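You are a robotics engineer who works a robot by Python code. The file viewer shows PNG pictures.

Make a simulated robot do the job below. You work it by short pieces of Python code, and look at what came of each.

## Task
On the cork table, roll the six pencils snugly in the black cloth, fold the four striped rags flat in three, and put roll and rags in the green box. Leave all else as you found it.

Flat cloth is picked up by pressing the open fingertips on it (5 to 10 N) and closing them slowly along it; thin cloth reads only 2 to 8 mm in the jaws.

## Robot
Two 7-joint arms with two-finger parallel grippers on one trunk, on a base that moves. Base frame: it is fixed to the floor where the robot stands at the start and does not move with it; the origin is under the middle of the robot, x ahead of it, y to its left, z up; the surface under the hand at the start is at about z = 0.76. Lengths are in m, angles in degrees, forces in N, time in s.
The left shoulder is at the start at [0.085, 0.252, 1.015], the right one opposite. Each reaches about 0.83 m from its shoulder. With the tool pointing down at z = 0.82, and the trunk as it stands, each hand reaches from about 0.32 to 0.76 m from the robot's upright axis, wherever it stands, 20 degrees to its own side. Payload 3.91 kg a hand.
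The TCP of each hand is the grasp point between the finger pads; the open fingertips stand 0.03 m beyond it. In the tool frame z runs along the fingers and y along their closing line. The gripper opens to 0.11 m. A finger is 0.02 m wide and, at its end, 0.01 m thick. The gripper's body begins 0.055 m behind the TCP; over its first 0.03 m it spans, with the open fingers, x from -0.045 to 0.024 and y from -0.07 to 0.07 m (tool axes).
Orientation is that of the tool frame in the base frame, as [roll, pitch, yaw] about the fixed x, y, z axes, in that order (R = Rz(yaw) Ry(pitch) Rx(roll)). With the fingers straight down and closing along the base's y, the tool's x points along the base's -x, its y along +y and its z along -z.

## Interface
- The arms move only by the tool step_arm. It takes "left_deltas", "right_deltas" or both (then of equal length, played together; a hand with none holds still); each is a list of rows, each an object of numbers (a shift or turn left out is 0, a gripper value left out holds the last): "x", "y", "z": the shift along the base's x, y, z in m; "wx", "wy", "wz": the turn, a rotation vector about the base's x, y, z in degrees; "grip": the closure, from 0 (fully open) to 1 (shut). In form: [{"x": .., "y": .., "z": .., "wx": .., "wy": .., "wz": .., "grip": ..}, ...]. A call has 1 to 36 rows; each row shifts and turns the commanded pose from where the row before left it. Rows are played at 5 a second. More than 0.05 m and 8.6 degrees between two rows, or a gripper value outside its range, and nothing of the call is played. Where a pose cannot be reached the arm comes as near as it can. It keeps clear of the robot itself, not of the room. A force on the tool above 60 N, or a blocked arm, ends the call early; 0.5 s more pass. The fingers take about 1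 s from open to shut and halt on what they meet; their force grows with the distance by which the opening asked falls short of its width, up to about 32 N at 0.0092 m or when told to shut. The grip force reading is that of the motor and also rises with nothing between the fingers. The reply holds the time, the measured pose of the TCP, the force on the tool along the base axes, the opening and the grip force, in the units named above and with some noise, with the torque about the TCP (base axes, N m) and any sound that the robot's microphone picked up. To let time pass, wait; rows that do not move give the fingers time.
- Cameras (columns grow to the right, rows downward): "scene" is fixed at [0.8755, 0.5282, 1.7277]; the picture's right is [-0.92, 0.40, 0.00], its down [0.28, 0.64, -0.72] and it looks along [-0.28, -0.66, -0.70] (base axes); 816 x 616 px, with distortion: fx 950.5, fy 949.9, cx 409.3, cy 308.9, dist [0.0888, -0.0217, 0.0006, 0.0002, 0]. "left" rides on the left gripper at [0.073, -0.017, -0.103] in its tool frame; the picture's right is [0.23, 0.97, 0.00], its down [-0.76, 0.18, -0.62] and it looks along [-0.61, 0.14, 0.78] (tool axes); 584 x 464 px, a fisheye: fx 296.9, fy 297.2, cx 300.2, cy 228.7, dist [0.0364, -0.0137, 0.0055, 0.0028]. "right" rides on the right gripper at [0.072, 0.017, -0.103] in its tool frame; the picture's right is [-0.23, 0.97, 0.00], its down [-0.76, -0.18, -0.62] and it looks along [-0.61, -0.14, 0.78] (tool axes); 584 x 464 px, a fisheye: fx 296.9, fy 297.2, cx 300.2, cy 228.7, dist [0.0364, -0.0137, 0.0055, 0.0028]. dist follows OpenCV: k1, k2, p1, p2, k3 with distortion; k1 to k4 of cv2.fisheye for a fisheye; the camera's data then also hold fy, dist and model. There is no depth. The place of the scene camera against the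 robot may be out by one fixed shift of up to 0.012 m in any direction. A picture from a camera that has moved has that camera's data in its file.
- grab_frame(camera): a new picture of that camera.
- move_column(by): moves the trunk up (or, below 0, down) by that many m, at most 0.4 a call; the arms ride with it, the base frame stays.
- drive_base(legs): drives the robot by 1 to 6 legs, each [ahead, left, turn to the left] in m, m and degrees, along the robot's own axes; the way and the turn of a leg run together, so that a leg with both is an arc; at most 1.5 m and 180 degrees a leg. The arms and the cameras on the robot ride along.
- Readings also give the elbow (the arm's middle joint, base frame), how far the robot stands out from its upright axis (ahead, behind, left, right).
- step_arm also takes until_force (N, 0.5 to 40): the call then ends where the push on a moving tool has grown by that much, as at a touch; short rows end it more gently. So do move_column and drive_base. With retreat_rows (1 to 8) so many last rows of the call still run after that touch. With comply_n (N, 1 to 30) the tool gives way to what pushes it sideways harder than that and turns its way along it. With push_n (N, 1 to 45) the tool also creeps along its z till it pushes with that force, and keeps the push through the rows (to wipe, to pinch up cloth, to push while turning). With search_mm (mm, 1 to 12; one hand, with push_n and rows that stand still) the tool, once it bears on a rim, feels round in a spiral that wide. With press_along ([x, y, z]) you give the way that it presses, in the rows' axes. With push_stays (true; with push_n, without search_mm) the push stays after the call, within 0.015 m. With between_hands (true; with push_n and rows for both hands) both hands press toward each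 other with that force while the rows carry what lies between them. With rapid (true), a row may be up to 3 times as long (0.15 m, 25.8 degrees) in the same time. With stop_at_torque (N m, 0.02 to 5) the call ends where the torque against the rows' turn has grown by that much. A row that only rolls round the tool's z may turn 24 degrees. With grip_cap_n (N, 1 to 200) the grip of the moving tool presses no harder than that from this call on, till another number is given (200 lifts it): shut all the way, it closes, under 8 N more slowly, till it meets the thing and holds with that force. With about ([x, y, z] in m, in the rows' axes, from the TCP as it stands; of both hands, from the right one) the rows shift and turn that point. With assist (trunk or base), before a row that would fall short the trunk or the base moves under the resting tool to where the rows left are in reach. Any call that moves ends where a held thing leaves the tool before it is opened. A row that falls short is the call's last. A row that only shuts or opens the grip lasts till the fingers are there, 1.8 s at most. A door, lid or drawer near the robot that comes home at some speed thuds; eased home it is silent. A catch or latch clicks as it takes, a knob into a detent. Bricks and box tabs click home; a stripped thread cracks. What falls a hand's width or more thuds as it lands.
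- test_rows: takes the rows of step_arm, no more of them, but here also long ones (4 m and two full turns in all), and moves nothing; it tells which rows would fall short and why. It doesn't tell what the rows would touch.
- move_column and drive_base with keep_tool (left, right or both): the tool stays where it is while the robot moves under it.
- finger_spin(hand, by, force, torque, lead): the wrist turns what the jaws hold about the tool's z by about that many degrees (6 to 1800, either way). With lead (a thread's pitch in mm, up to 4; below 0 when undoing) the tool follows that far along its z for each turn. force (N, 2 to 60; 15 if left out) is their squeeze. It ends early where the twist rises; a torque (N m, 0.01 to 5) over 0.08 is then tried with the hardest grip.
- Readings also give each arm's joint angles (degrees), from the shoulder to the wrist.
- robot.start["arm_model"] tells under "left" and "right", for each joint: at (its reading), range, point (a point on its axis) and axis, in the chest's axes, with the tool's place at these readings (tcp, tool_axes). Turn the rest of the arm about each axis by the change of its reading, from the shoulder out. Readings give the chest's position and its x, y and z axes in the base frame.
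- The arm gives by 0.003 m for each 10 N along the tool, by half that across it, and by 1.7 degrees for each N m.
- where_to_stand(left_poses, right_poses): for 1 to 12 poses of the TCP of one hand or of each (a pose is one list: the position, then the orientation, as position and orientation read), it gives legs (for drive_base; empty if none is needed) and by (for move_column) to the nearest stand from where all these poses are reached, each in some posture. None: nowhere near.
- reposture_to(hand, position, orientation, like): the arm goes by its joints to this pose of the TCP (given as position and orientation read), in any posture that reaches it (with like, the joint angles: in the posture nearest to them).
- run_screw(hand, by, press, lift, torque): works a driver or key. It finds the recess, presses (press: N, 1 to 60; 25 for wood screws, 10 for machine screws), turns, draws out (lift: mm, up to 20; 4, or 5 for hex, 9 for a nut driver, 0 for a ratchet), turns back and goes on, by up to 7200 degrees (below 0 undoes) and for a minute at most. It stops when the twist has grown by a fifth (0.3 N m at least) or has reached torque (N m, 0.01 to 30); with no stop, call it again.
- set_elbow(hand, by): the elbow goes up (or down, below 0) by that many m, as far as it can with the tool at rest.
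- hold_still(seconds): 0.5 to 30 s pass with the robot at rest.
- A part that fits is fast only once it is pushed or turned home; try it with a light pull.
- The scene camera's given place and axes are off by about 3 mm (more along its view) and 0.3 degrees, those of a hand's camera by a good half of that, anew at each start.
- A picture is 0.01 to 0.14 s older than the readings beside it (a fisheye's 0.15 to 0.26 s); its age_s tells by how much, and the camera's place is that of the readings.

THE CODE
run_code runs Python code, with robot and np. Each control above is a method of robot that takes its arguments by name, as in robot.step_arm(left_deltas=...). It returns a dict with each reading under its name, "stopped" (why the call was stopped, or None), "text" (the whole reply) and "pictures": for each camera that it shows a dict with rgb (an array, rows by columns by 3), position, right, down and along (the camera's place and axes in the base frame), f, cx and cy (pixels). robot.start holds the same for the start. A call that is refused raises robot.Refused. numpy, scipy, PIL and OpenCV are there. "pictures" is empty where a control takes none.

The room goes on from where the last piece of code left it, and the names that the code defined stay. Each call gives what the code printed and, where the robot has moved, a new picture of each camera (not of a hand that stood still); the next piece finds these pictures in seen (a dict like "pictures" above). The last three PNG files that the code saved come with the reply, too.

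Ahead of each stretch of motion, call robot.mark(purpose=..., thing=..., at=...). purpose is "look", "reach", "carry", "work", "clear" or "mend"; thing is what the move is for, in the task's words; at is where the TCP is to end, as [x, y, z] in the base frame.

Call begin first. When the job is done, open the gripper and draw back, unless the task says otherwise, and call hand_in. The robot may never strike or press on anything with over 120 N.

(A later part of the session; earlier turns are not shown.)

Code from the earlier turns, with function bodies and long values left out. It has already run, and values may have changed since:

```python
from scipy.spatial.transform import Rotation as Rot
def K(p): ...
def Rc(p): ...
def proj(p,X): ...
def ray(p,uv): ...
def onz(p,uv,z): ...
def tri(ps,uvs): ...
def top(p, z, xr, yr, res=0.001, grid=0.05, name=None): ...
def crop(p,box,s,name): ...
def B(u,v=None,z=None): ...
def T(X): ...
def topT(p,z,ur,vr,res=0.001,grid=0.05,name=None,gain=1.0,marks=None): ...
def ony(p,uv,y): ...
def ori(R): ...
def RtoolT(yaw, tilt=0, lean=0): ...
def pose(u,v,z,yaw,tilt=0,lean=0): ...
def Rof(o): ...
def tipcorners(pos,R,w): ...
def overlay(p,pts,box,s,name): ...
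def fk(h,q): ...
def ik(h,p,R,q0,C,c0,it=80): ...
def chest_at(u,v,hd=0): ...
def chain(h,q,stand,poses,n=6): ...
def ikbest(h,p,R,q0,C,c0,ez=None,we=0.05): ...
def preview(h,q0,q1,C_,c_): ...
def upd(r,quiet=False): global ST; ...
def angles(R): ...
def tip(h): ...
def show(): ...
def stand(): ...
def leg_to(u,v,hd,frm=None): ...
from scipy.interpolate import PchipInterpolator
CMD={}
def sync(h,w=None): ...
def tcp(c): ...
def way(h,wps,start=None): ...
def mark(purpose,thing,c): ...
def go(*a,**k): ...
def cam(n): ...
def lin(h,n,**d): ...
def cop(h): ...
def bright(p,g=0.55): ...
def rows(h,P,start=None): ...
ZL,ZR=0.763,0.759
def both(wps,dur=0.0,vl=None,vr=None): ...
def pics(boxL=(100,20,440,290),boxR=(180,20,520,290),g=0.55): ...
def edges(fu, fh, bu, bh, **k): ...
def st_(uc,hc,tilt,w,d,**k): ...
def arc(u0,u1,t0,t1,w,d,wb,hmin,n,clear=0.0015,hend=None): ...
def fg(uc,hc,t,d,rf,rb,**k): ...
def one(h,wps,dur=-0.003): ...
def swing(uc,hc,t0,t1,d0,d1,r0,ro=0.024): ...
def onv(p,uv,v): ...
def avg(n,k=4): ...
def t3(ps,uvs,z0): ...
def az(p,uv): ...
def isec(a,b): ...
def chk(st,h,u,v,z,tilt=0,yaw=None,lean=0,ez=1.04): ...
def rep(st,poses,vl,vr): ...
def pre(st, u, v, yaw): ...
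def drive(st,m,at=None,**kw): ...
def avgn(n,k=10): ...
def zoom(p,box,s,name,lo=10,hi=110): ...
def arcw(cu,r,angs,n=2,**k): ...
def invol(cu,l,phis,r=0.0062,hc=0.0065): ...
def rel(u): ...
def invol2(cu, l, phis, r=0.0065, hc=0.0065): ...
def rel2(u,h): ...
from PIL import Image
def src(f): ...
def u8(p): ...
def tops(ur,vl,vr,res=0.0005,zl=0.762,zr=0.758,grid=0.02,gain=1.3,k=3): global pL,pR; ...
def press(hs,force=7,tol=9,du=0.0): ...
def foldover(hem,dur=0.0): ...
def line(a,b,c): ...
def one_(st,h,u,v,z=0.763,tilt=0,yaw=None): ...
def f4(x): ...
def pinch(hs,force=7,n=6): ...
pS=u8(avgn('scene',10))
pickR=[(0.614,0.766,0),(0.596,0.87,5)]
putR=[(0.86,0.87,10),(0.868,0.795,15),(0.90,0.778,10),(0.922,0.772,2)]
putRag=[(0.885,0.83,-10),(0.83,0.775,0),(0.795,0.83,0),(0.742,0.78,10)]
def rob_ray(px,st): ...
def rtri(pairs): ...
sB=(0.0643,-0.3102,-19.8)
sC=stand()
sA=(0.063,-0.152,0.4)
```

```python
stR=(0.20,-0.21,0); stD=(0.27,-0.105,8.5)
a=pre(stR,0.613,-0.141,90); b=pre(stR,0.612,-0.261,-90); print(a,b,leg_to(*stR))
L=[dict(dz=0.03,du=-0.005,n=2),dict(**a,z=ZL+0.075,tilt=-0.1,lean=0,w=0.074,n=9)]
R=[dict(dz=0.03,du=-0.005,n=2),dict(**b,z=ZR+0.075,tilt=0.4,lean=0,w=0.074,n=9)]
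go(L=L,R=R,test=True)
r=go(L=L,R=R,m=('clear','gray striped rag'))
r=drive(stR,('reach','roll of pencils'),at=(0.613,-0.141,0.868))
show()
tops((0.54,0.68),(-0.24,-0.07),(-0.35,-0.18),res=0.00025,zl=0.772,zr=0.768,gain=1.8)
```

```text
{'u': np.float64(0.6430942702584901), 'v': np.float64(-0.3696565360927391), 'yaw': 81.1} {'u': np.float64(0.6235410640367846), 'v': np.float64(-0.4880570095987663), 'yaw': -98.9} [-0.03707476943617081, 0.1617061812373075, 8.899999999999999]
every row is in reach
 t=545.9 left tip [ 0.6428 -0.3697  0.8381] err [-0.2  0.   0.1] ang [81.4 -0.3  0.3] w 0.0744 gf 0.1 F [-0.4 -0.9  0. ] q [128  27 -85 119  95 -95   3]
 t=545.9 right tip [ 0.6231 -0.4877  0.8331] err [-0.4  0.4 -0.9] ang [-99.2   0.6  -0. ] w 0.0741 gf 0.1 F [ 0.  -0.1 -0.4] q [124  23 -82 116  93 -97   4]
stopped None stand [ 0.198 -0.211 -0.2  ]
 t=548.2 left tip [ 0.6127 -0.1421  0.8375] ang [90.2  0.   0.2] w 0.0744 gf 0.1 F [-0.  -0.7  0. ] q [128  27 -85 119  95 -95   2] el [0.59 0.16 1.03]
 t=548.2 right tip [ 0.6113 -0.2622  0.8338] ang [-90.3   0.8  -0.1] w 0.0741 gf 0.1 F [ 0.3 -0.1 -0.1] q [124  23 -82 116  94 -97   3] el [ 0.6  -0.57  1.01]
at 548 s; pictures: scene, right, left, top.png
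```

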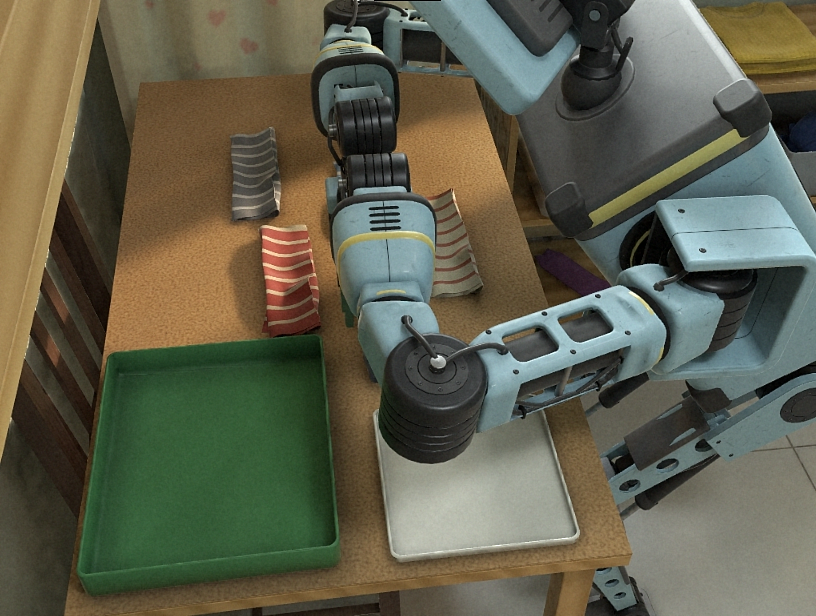

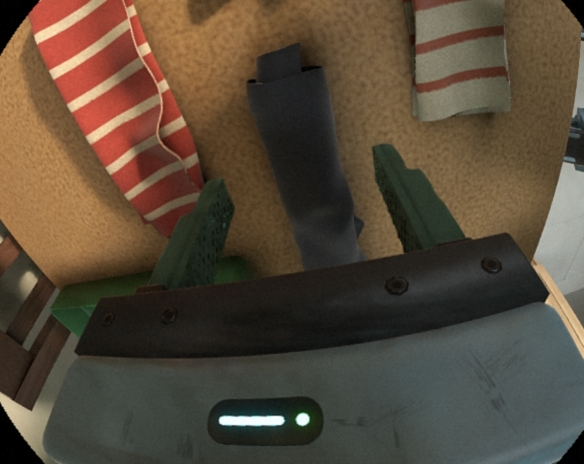

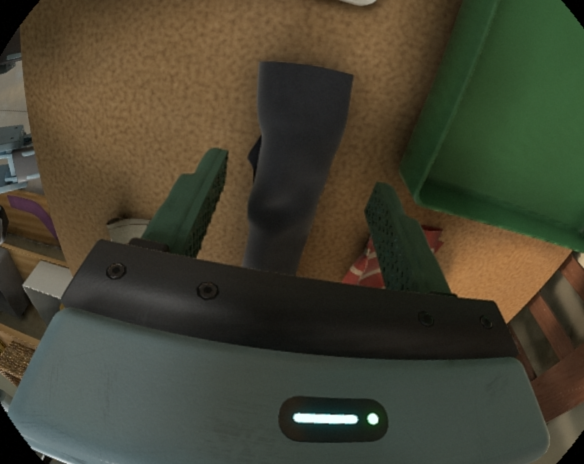

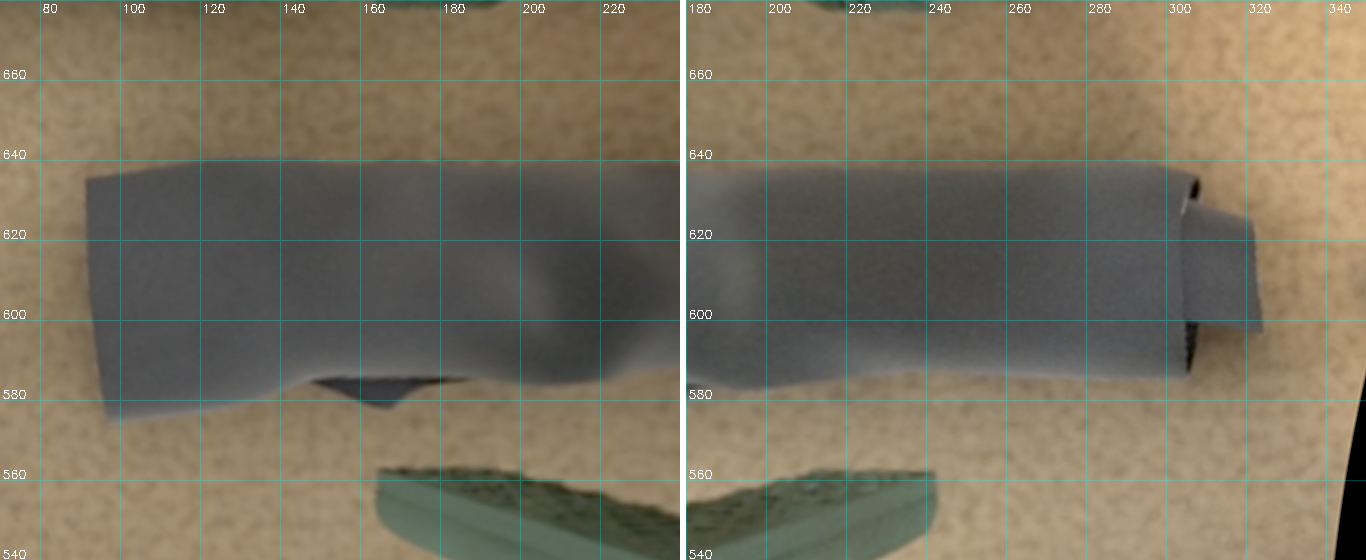

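```python
W=both([dict(u=0.613,h=0.03,tilt=0.5,n=3),dict(u=0.613,h=0.0045,w=0.071,n=4)],dur=-0.001,vl=-0.141,vr=-0.261)
for x in W['L']: x.update(yaw=90,lean=0)
for x in W['R']: x.update(yaw=-90,lean=0)
r=go(**W,m=('reach','roll of pencils'),grip_cap_n=4)
W=both([dict(u=0.610,w=0.055,n=3),dict(u=0.603,w=0.038,n=4),dict(u=0.597,w=0.024,n=4),dict(u=0.596,w=0.016,n=2),dict(n=2)],dur=-0.001)
r=go(**W,m=('reach','roll of pencils'),grip_cap_n=4)
pics()
pS=avgn('scene',6); zoom(pS,(330,280,470,400),7,'s.png',lo=5,hi=130)
```

```text
t=550.0 left tip [ 0.6134 -0.1412  0.7674] err [ 0.4 -0.2 -0.1] ang [90.2  0.1  0.3] w 0.0705 gf 0.0 F [ 0.1 -0.9 -0.1] q [120  28 -90 119  86 -90   2]
 t=550.0 right tip [ 0.6119 -0.2611  0.7634] err [-0.1 -0.1 -0.1] ang [-90.2   0.4  -0.2] w 0.0710 gf 0.2 F [ 0.3 -0.1 -0.2] q [117  23 -88 116  84 -93   3]
 t=554.3 left tip [ 0.5959 -0.1408  0.768 ] err [-0.1  0.2  0.5] ang [90.2 -0.2 -0.2] w 0.0244 gf 3.2 F [ 1.1 -0.8  0.9] q [120  28 -90 123  85 -90   5]
 t=554.3 right tip [ 0.5953 -0.2608  0.7641] err [0.3 0.2 0.6] ang [-89.6   0.5  -0. ] w 0.0237 gf 5.6 F [0.6 0.1 2.4] q [117  23 -87 119  84 -93   5]
at 554 s; pictures: scene, right, left, hands.png, s.png
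```

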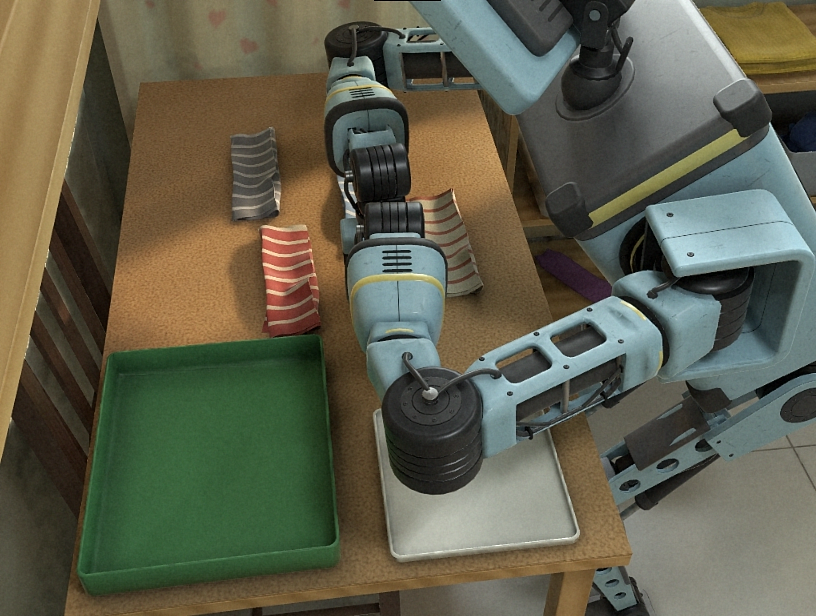

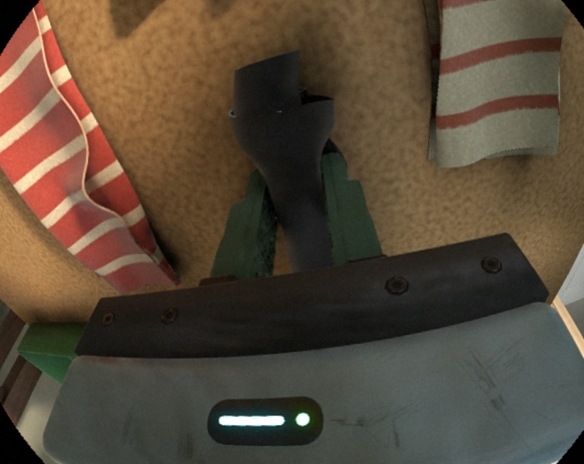

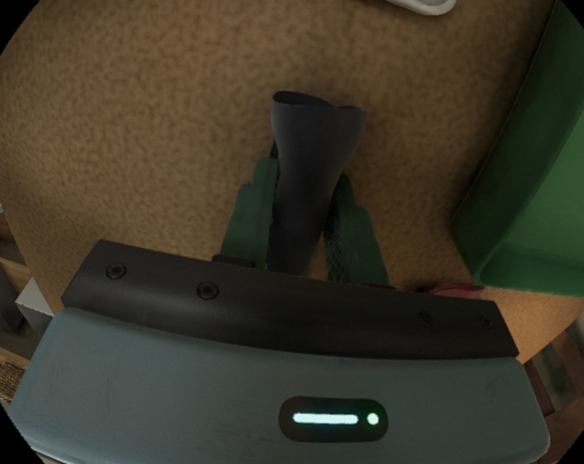

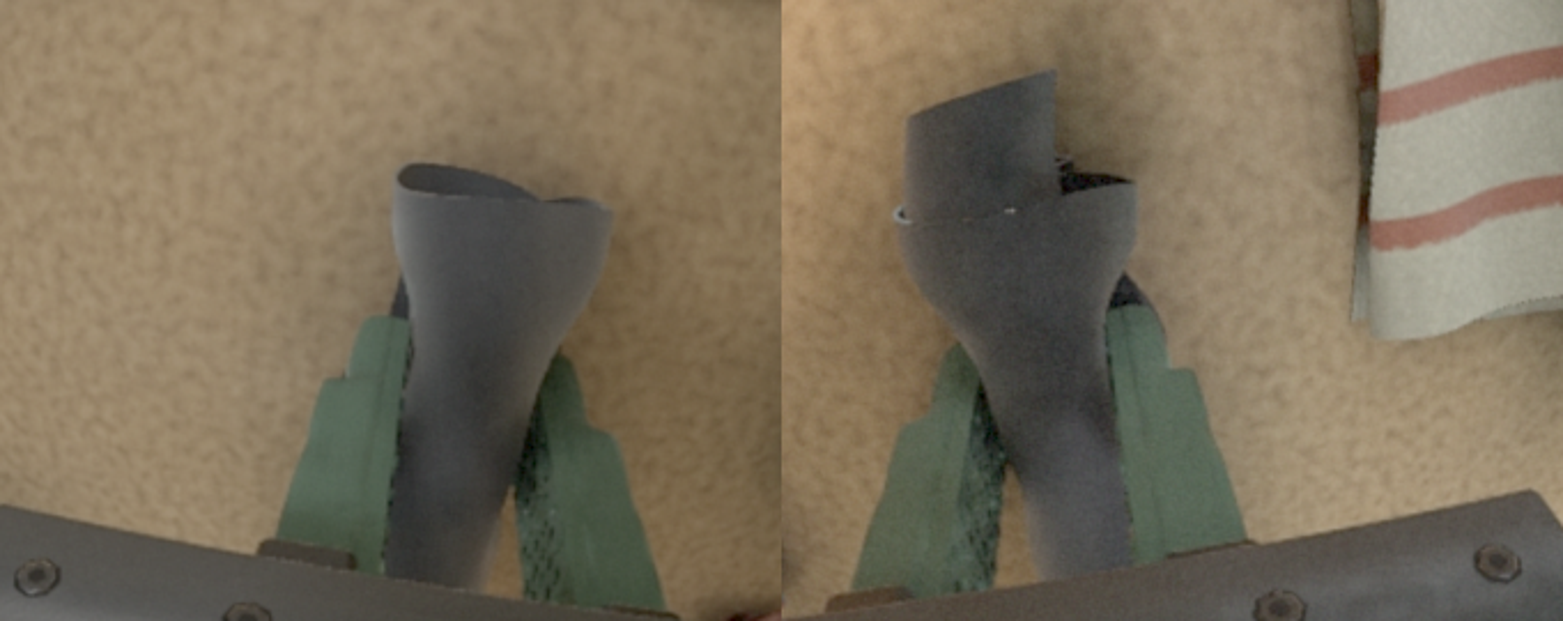

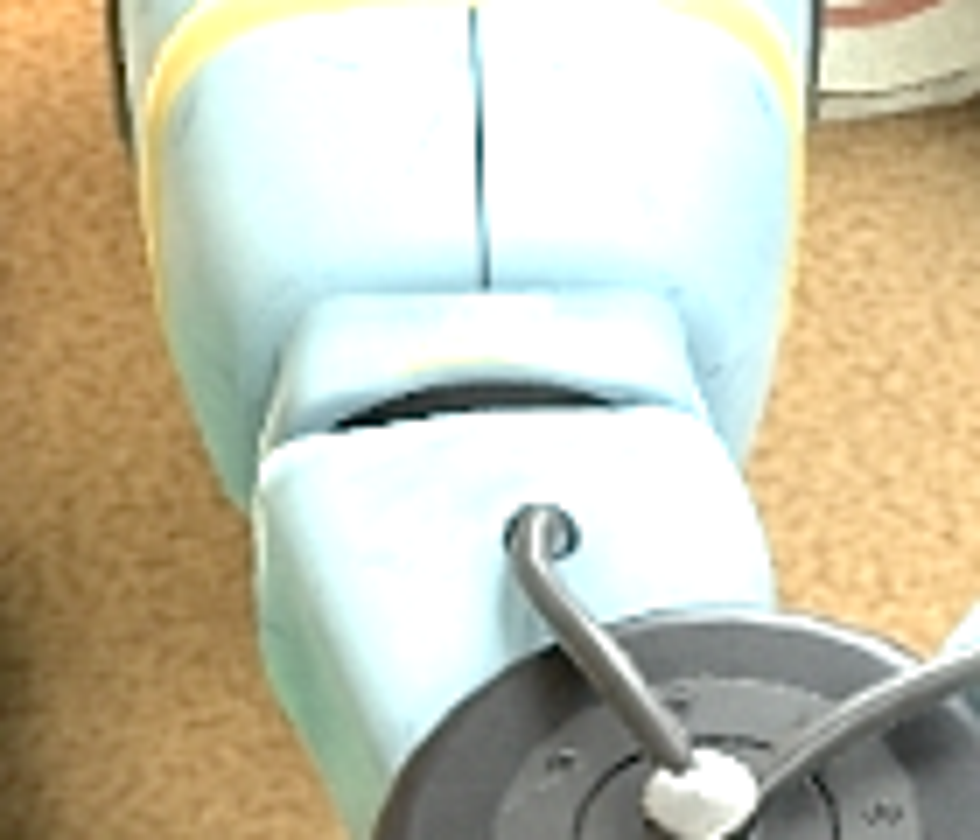

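```python
a=pre(stD,0.74,0.066,90); b=pre(stD,0.739,-0.054,-90); print(a,b,leg_to(*stD))
L=[dict(dz=0.022,n=3),dict(u=0.612,z=ZL+0.075,yaw=88,tilt=3,n=3),dict(**a,z=ZL+0.108,tilt=5,lean=0,n=5),dict(n=1)]
R=[dict(dz=0.022,n=3),dict(u=0.607,z=ZR+0.075,yaw=-92,tilt=3.5,n=3),dict(**b,z=ZR+0.108,tilt=5.5,lean=0,n=5),dict(n=1)]
# keep the two grips on one rigid line: build the rows from the roll's middle
def pair(wps,sep,start=None):
    # wps for the middle: u,v,h,rot,tilt,w
    cl,cr=CMD['left'],CMD['right']
    rot0=((cl[3]-90)+(cr[3]+90))/2; a0=np.radians(rot0); e0=np.array([-np.sin(a0),np.cos(a0)]); f0=np.array([np.cos(a0),np.sin(a0)])
    mid=(cl[:2]+cr[:2])/2; d=(cl[:2]-cr[:2])/2; sk=d@f0
    c=dict(u=mid[0],v=mid[1],h=((cl[2]-ZL)+(cr[2]-ZR))/2,rot=rot0,tilt=(cl[4]+cr[4])/2,w=(cl[6]+cr[6])/2,sep=2*d@e0,sk=sk)
    offz=((cl[2]-ZL)-(cr[2]-ZR))/2; offt=(cl[4]-cr[4])/2; offy=((cl[3]-90)-(cr[3]+90))/2
    keys=list(c); ts=[0]; cs=[[c[k] for k in keys]]
    for wp in wps:
        for k,x in wp.items():
            if k in c: c[k]=x
            elif k[0]=='d' and k[1:] in c: c[k[1:]]+=x
        ts.append(ts[-1]+wp['n']); cs.append([c[k] for k in keys])
    A=PchipInterpolator(ts,np.array(cs))(np.arange(1,ts[-1]+1)); Lr=[];Rr=[]
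    for u,v,h,rot,tilt,w,s,k in A:
        a=np.radians(rot); e=np.array([-np.sin(a),np.cos(a)]); f=np.array([np.cos(a),np.sin(a)]); dd=e*s/2+f*k
        tl=lambda t:(t*np.cos(a),-t*np.sin(a))
        w=max(w,0.0) if w>1e-5 else 0.0
        t1,l1=tl(tilt+offt); t2,l2=tl(tilt-offt)
        Lr.append([u+dd[0],v+dd[1],ZL+h+offz,90+rot+offy,t1,l1+cl[5]*0,w]); Rr.append([u-dd[0],v-dd[1],ZR+h-offz,-90+rot-offy,t2,l2+cr[5]*0,w])
    return dict(L=np.array(Lr),R=np.array(Rr))
m=pre(stD,0.74,0.006,0)
W=pair([dict(dh=0.022,n=3),dict(u=0.612,h=0.075,rot=-2,tilt=3,n=3),dict(u=m['u'],v=m['v'],h=0.108,rot=m['yaw'],tilt=5,n=5),dict(n=1)],0.12)
print(np.round(W['L'][[0,-1]],4),np.round(W['R'][[0,-1]],4),CMD)
go(**W,test=True)
```

```text
{'u': np.float64(0.6887809405891268), 'v': np.float64(-0.11261585503160607), 'yaw': 81.3} {'u': np.float64(0.6696411482726516), 'v': np.float64(-0.23108386062840086), 'yaw': -98.7} [0.07920375938712469, 0.10018808495538693, 8.7]
[[ 0.596  -0.141   0.7723 90.     -0.1     0.      0.016 ]
 [ 0.6893 -0.1127  0.871  81.3     4.6953  0.7185  0.016 ]] [[  0.595   -0.261    0.7683 -90.       0.4      0.       0.016 ]
 [  0.6701  -0.2312   0.867  -98.7      5.1896   0.7941   0.016 ]] {'left': array([ 0.596 , -0.141 ,  0.7675, 90.    , -0.1   ,  0.    ,  0.016 ]), 'right': array([  0.595 ,  -0.261 ,   0.7635, -90.    ,   0.4   ,   0.    ,   0.016 ])}
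every row is in reach
at 554 s; pictures: scene
```

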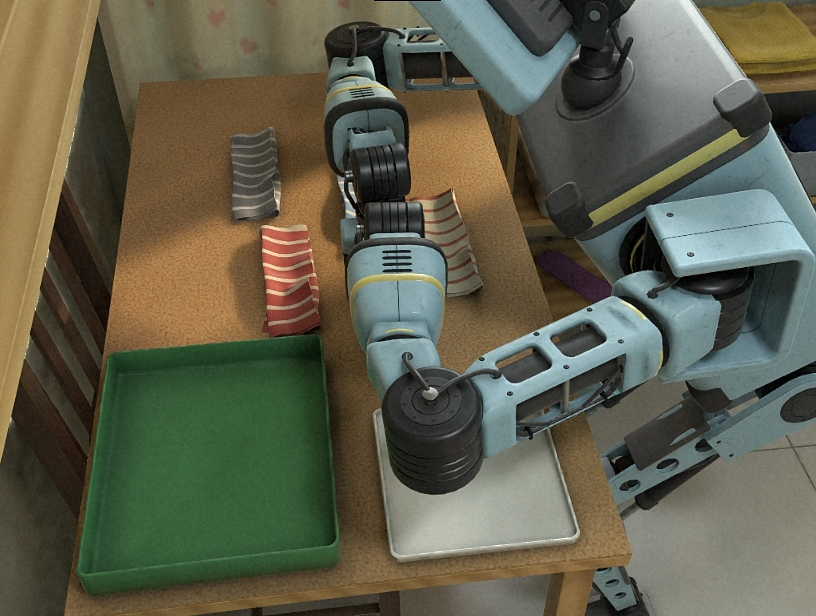

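```python
r=go(**W,m=('carry','roll of pencils'))
pics()
pS=avgn('scene',6); zoom(pS,(250,250,430,400),6,'s.png',lo=5,hi=130)
```

```text
STOPPED: stopped in row 11 (right hand): the held thing left the tool; the commanded pose is now the measured one
   ['stopped in row 11 (right hand): the held thing left the tool; the commanded pose is now the measured one']
 t=556.7 left tip [ 0.686  -0.1137  0.8702] err [0. 0. 0.] ang [81.8  4.9  0.8] w 0.0177 gf 2.9 F [ 0.5 -0.9 -0.7] q [ 129   28  -82  101  100 -101  -23]
 t=556.7 right tip [ 0.6676 -0.2325  0.8653] err [0. 0. 0.] ang [-98.2   5.2   0.5] w 0.0140 gf 1.2 F [-0.4  0.3 -0.2] q [ 126   16  -79   97   98 -101    0]
at 557 s; pictures: scene, right, left, hands.png, s.png
```

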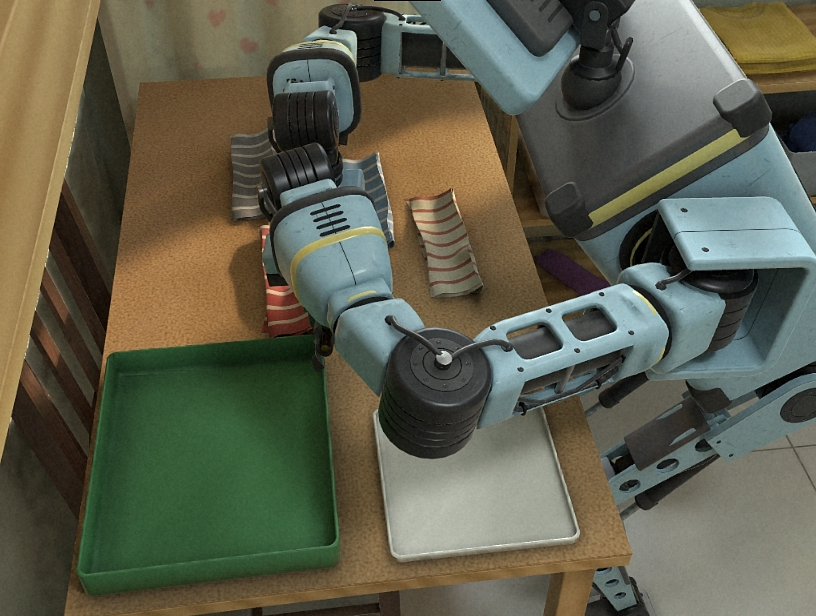

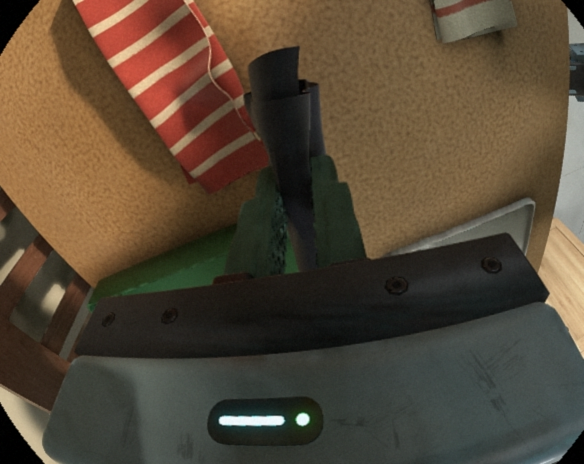

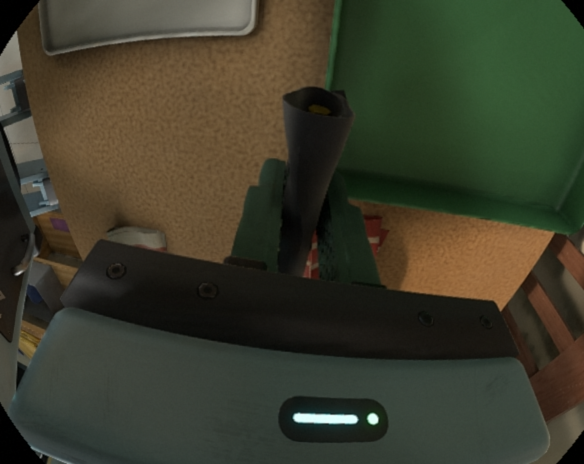

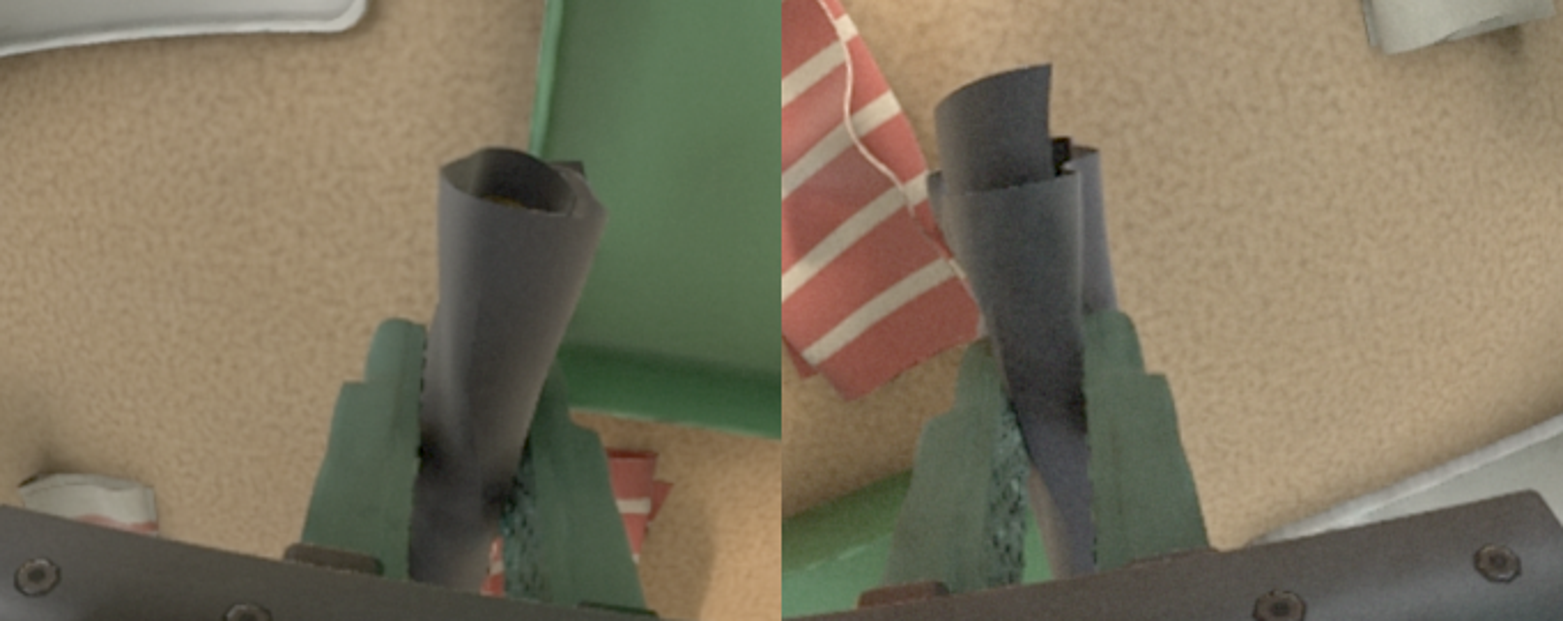

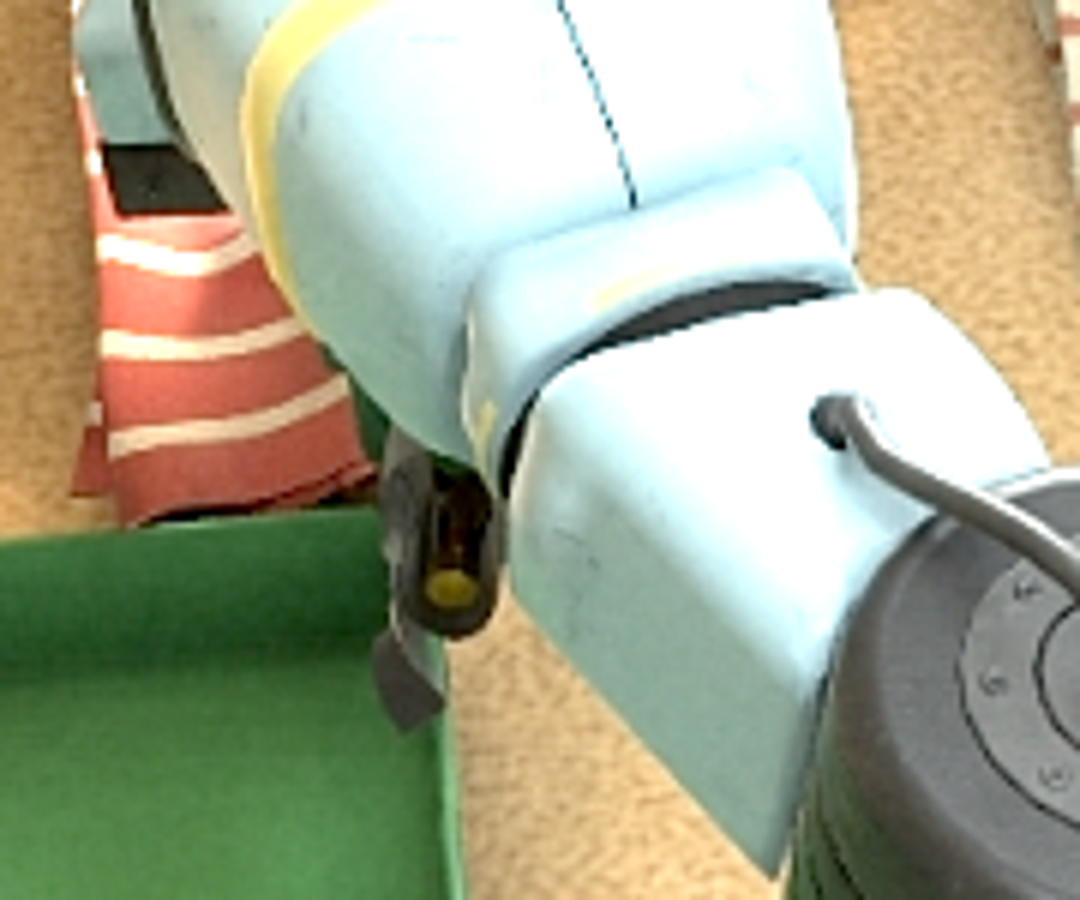

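```python
pS=avgn('scene',14); zoom(pS,(300,305,350,385),12,'s.png',lo=3,hi=90)
pL=avgn('left',6); pR=avgn('right',6)
zoom(pL,(240,70,390,290),5,'l.png',lo=5,hi=100); zoom(pR,(215,30,365,280),5,'r.png',lo=5,hi=110)
a=Image.open('l.png'); b=Image.open('r.png'); im=Image.new('RGB',(a.width+b.width,max(a.height,b.height))); im.paste(a,(0,0)); im.paste(b,(a.width,0)); im.save('h.png')
import os; os.remove('l.png'); os.remove('r.png')
r=robot.grab_frame(camera='scene'); show()
```

```text
t=556.7 left tip [ 0.686  -0.1137  0.8702] ang [81.8  4.9  0.8] w 0.0177 gf 2.9 F [ 0.5 -0.9 -0.7] q [ 129   28  -82  101  100 -101  -23] el [0.59 0.17 1.04]
 t=556.7 right tip [ 0.6676 -0.2325  0.8653] ang [-98.2   5.2   0.5] w 0.0140 gf 1.2 F [-0.4  0.3 -0.2] q [ 126   16  -79   97   98 -101    0] el [ 0.61 -0.53  1.03]
at 557 s; pictures: s.png, h.png
```

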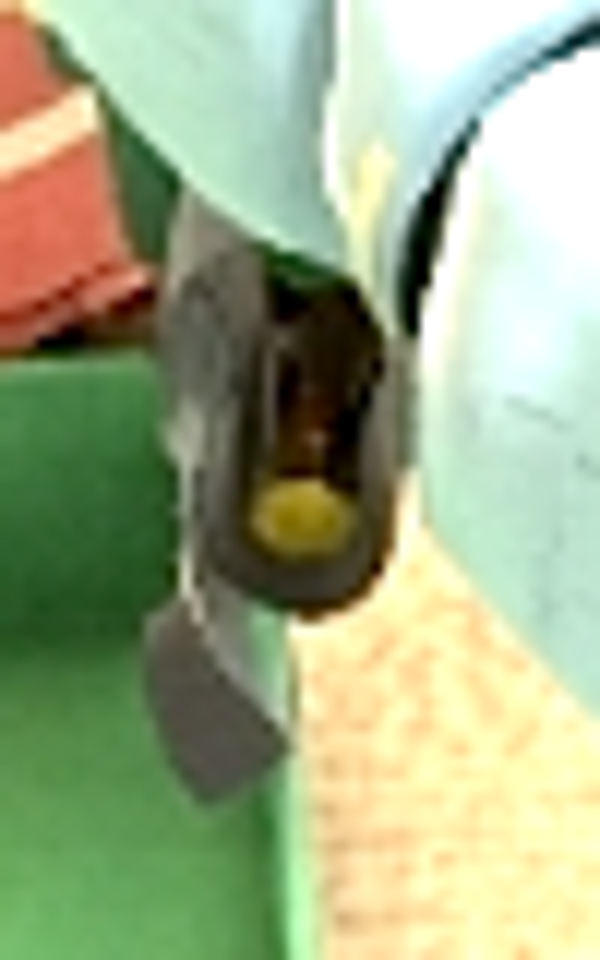

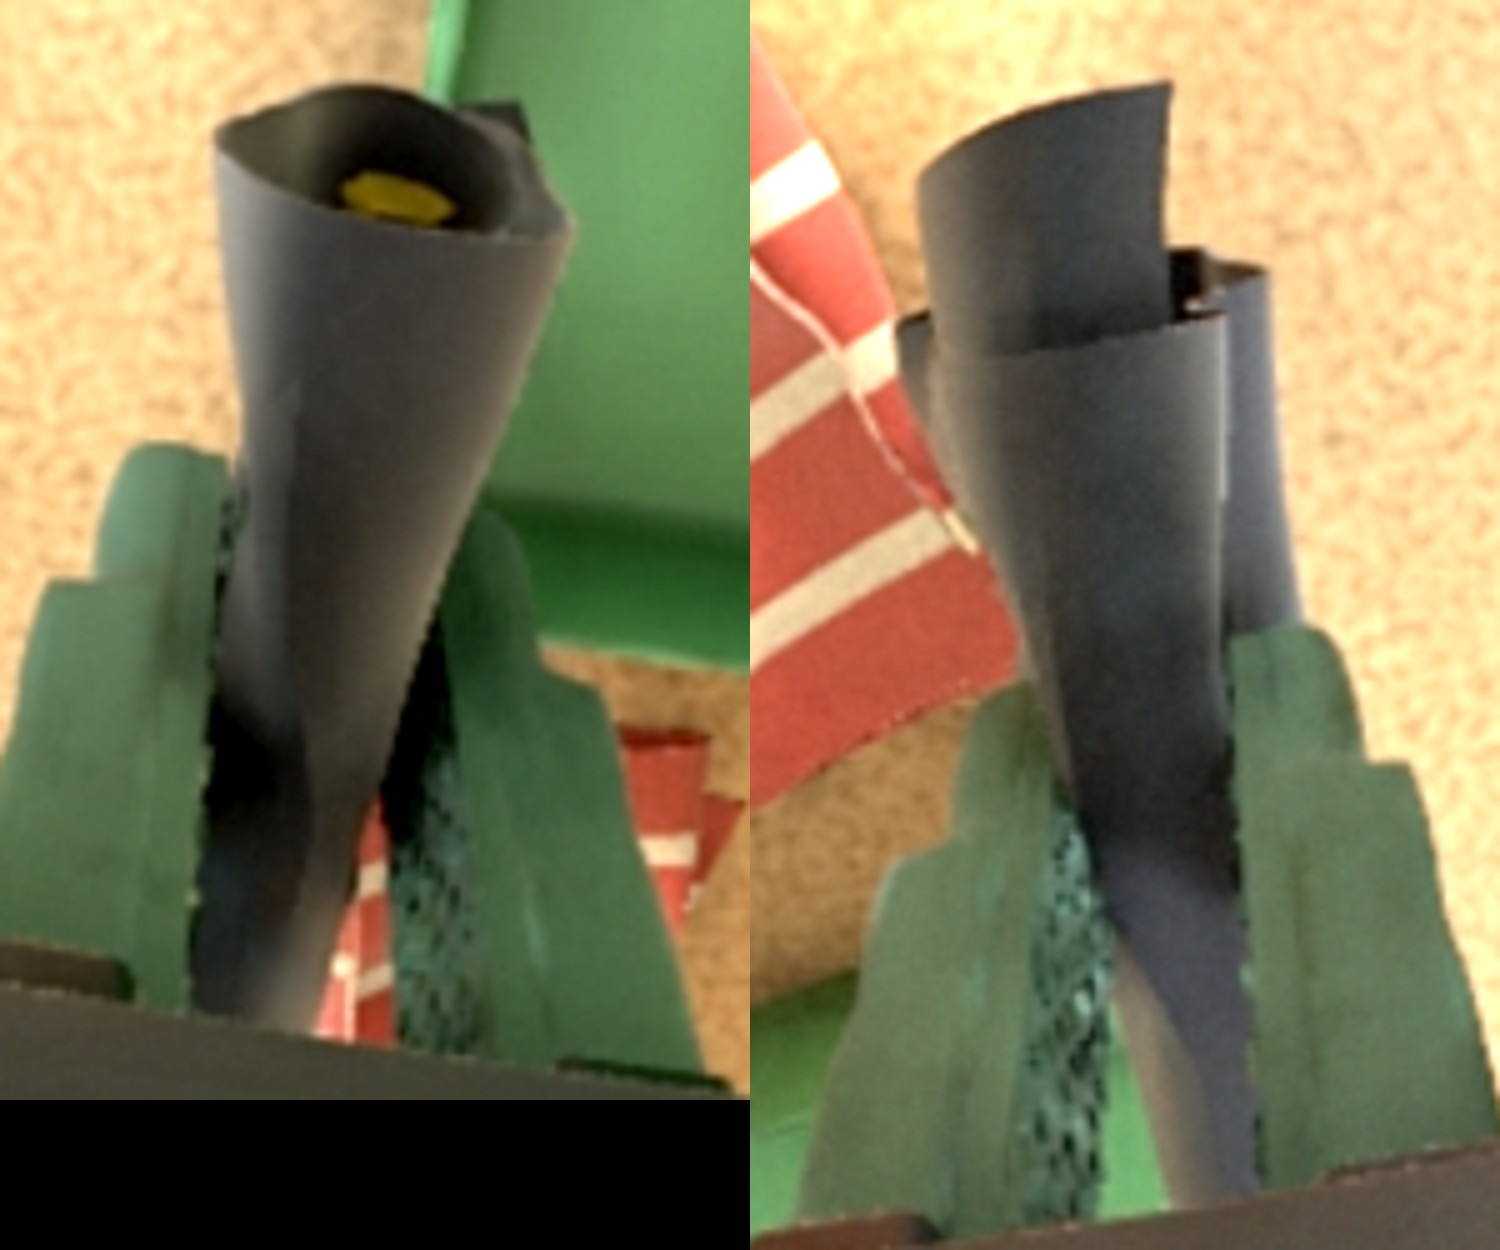

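```python
for nm,a,b in (('sling bottom',(325.8,356.2),(313,87)),('yellow end',(325.2,348.2),(319.6,110)),('tail corner',(317.5,371.5),(344,91)),('tail c2',(324,367),(344,91))):
    X,e=tri([pS,pL],[a,b]); print(nm,T(X).round(4),np.round(e,4))
print(tip('left'),tip('right'))
# top of the loop, assuming the end plane
for v in (-0.065,-0.072,-0.08): print(v,onv(pL,[(315,118)],v).round(4), onv(pL,[(284,96)],v).round(4), onv(pL,[(354,115)],v).round(4))
```

```text
sling bottom [ 0.6904 -0.0678  0.8587] [0.0043 0.0043]
yellow end [ 0.6925 -0.0783  0.8618] [0.002 0.002]
tail corner [ 0.7054 -0.0744  0.8242] [0.0015 0.0015]
tail c2 [ 0.7006 -0.072   0.8349] [0.0024 0.0024]
[ 0.68600908 -0.11369788  0.8702142 ] [ 0.66760185 -0.23249884  0.86532365]
-0.065 [[ 0.6891 -0.065   0.923 ]] [[ 0.6771 -0.065   0.8985]] [[ 0.7009 -0.065   0.914 ]]
-0.072 [[ 0.6889 -0.072   0.8987]] [[ 0.6734 -0.072   0.8669]] [[ 0.7042 -0.072   0.887 ]]
-0.08 [[ 0.6888 -0.08    0.871 ]] [[ 0.6692 -0.08    0.8309]] [[ 0.7081 -0.08    0.8562]]
at 557 s; pictures: none, as the robot has not moved
```

```python
r=drive(stD,('carry','roll of pencils'),at=(0.738,0.065,0.90))
print([l for l in r['text'].split('\n') if not l.startswith(('left_','right_'))])
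show(); pics()
```

```text
STOPPED: stopped in leg 1: the robot was blocked (the scanner: something stands in the base's way); the commanded pose is now the measured one
stopped stopped in leg 1: the robot was blocked (the scanner: something stands in the base's way); the commanded pose is now the measured one stand [ 0.256 -0.13   6.8  ]
['t: 563.2', 'trunk travel left (down, up): [-0.273, 0.241]', 'robot x, y, heading: [0.2109, -0.1943, -9.0]', 'stands out: [0.56, 0.32, 0.44, 0.38]', 'chest position: [0.2818, -0.2039, 1.0249]', 'chest axes: [[0.8089, -0.1287, -0.5736], [0.1571, 0.9876, 0.0], [0.5665, -0.0901, 0.8191]]', 'stops so far: 1', "stopped in leg 1: the robot was blocked (the scanner: something stands in the base's way); the commanded pose is now the measured one"]
 t=563.2 left tip [0.7298 0.0285 0.8702] ang [88.8  4.8  0.3] w 0.0177 gf 3.1 F [ 0.3 -1.  -0.5] q [ 129   28  -82  101  100 -101  -23] el [0.6  0.3  1.04]
 t=563.2 right tip [ 0.7263 -0.0917  0.8655] ang [-91.2   5.1  -0.1] w 0.0143 gf 0.4 F [-0.1  0.1 -0.6] q [ 126   16  -79   97   98 -101    0] el [ 0.71 -0.39  1.03]
at 563 s; pictures: scene, right, left, hands.png
```

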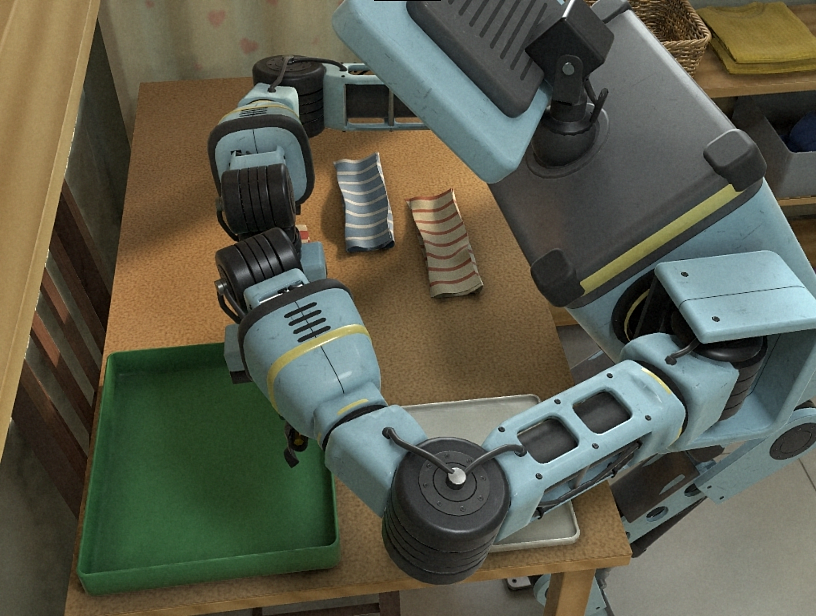

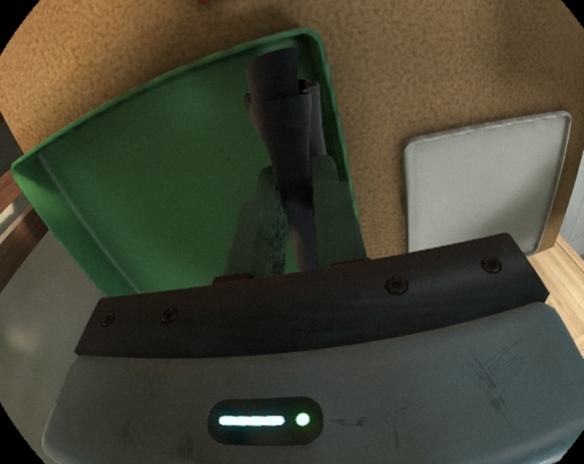

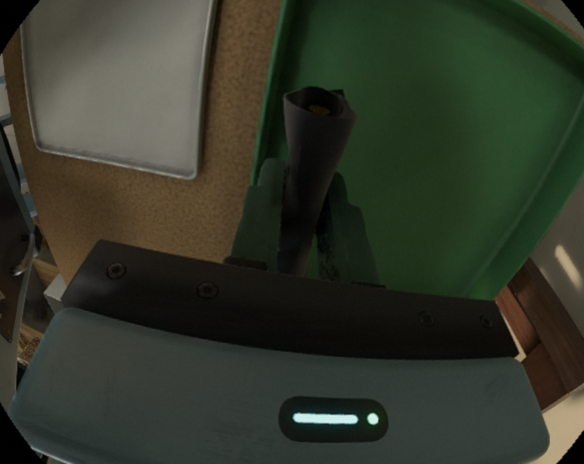

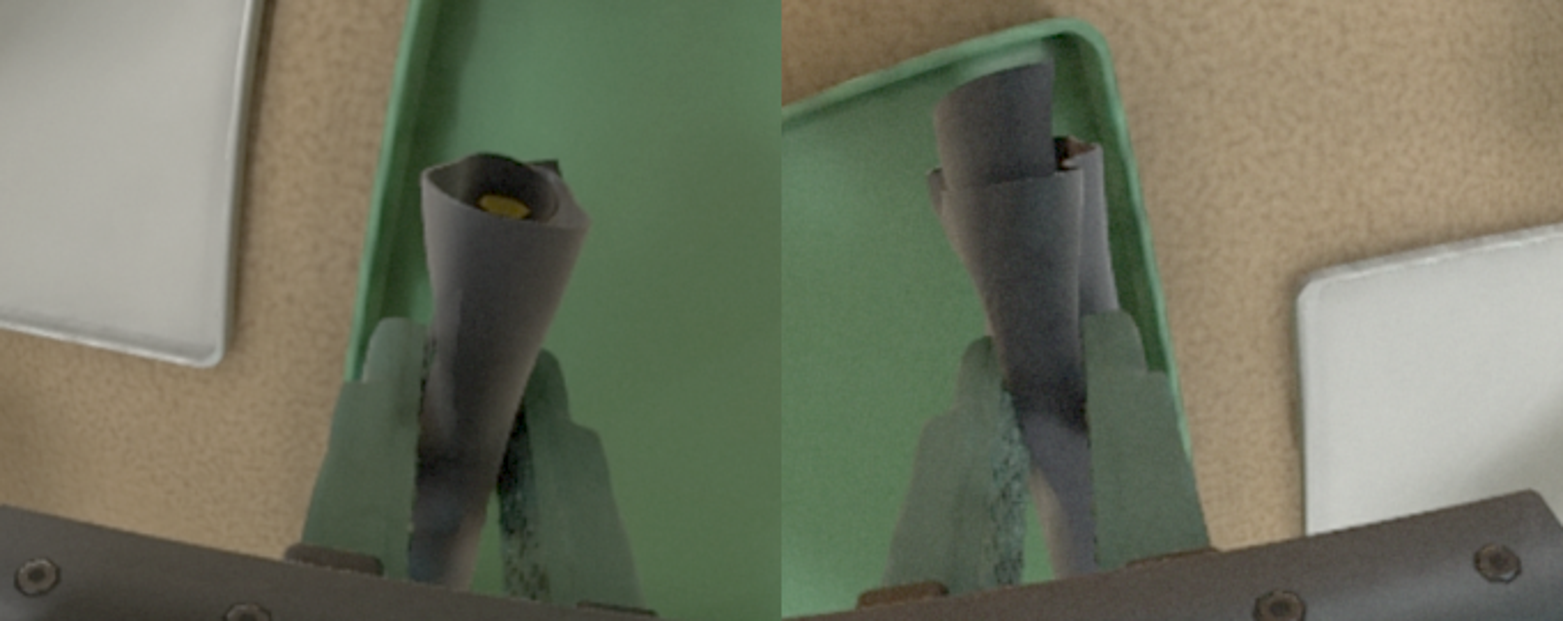

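```python
st=stand(); print(np.round(st,3))
for P in ([(0.85,0.83,14)],[(0.865,0.81,14)],[(0.895,0.795,7)],[(0.918,0.785,0)],[(0.93,0.785,-3)]):
    print(P,[one_(st,h,P[0][0],v,P[0][1],P[0][2]) for h,v in (('left',0.045),('right',-0.075))])
pL=u8(avgn('left',4)); pR=u8(avgn('right',4))
a=topT(pL,0.805,(0.66,1.12),(-0.30,0.22),0.0008,grid=0.05,gain=1.8); b=topT(pR,0.801,(0.66,1.12),(-0.30,0.22),0.0008,grid=0.05,gain=1.8)
Image.fromarray(np.hstack([a,b])).save('top.png')
```

```text
[ 0.256 -0.13   6.8  ]
[(0.85, 0.83, 14)] [(20.0, 52, 0.63, 0.19), (21.0, 47, 0.69, -0.3)]
[(0.865, 0.81, 14)] [(20.0, 45, 0.64, 0.17), (20.0, 39, 0.69, -0.28)]
[(0.895, 0.795, 7)] [(25.0, 42, 0.64, 0.17), (19.0, 37, 0.69, -0.28)]
[(0.918, 0.785, 0)] [(29.0, 45, 0.64, 0.18), (20.0, 39, 0.69, -0.29)]
[(0.93, 0.785, -3)] [(29.0, 44, 0.64, 0.18), (20.0, 39, 0.69, -0.29)]
at 563 s; pictures: top.png
```

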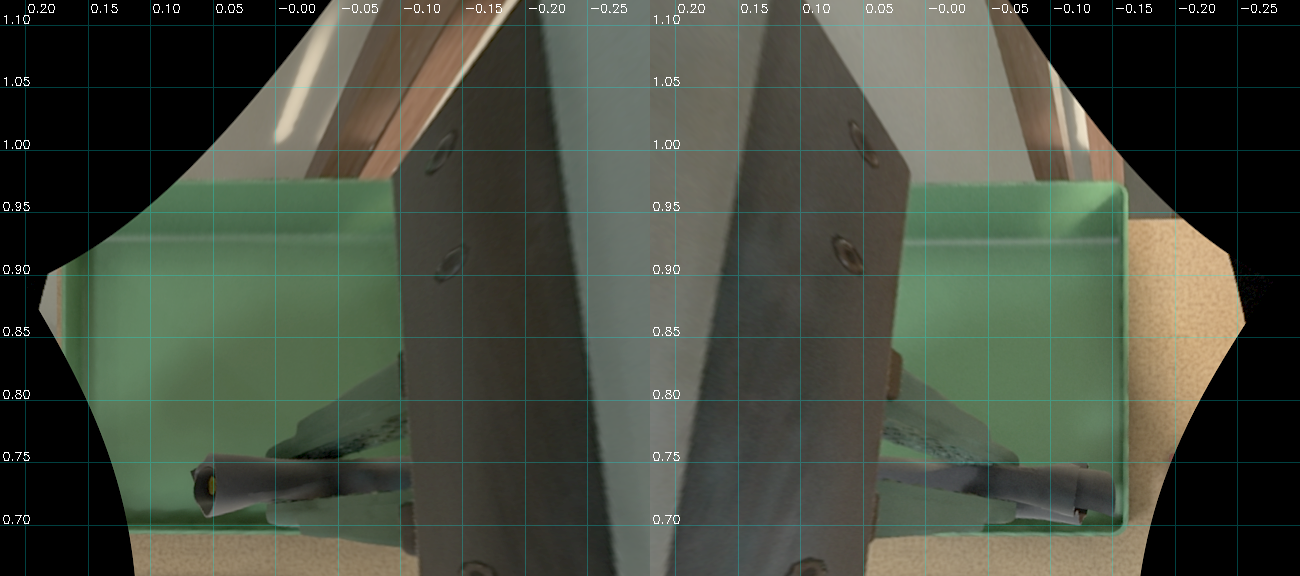

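```python
W=pair([dict(u=0.79,v=-0.022,h=0.102,rot=-0.5,tilt=9,n=4),dict(u=0.848,v=-0.015,h=0.070,rot=0,tilt=14,n=5),dict(u=0.866,h=0.050,tilt=14,n=3),dict(u=0.896,h=0.033,tilt=8,n=4),dict(u=0.923,h=0.0235,tilt=1,n=4),dict(n=2)],0.12)
go(**W,test=True)
r=go(**W,m=('carry','roll of pencils'))
pics()
pS=avgn('scene',8); zoom(pS,(80,380,220,510),7,'s.png',lo=3,hi=110)
```

```text
every row is in reach
   ['stops so far: 1']
 t=568.2 left tip [0.923  0.0453 0.7873] err [-0.4  0.2  0.5] ang [89.9  0.7 -0.2] w 0.0187 gf 5.4 F [-0.3  0.2  1.1] q [124   5 -88  42  89 -91 -60]
 t=568.2 right tip [ 0.9221 -0.0745  0.7854] err [-0.4  0.6  3.3] ang [-89.8   1.4  -0. ] w 0.0156 gf 4.0 F [-0.9 -0.7  5.9] q [122  -4 -84  35  84 -92 -44]
at 569 s; pictures: scene, right, left, hands.png, s.png
```

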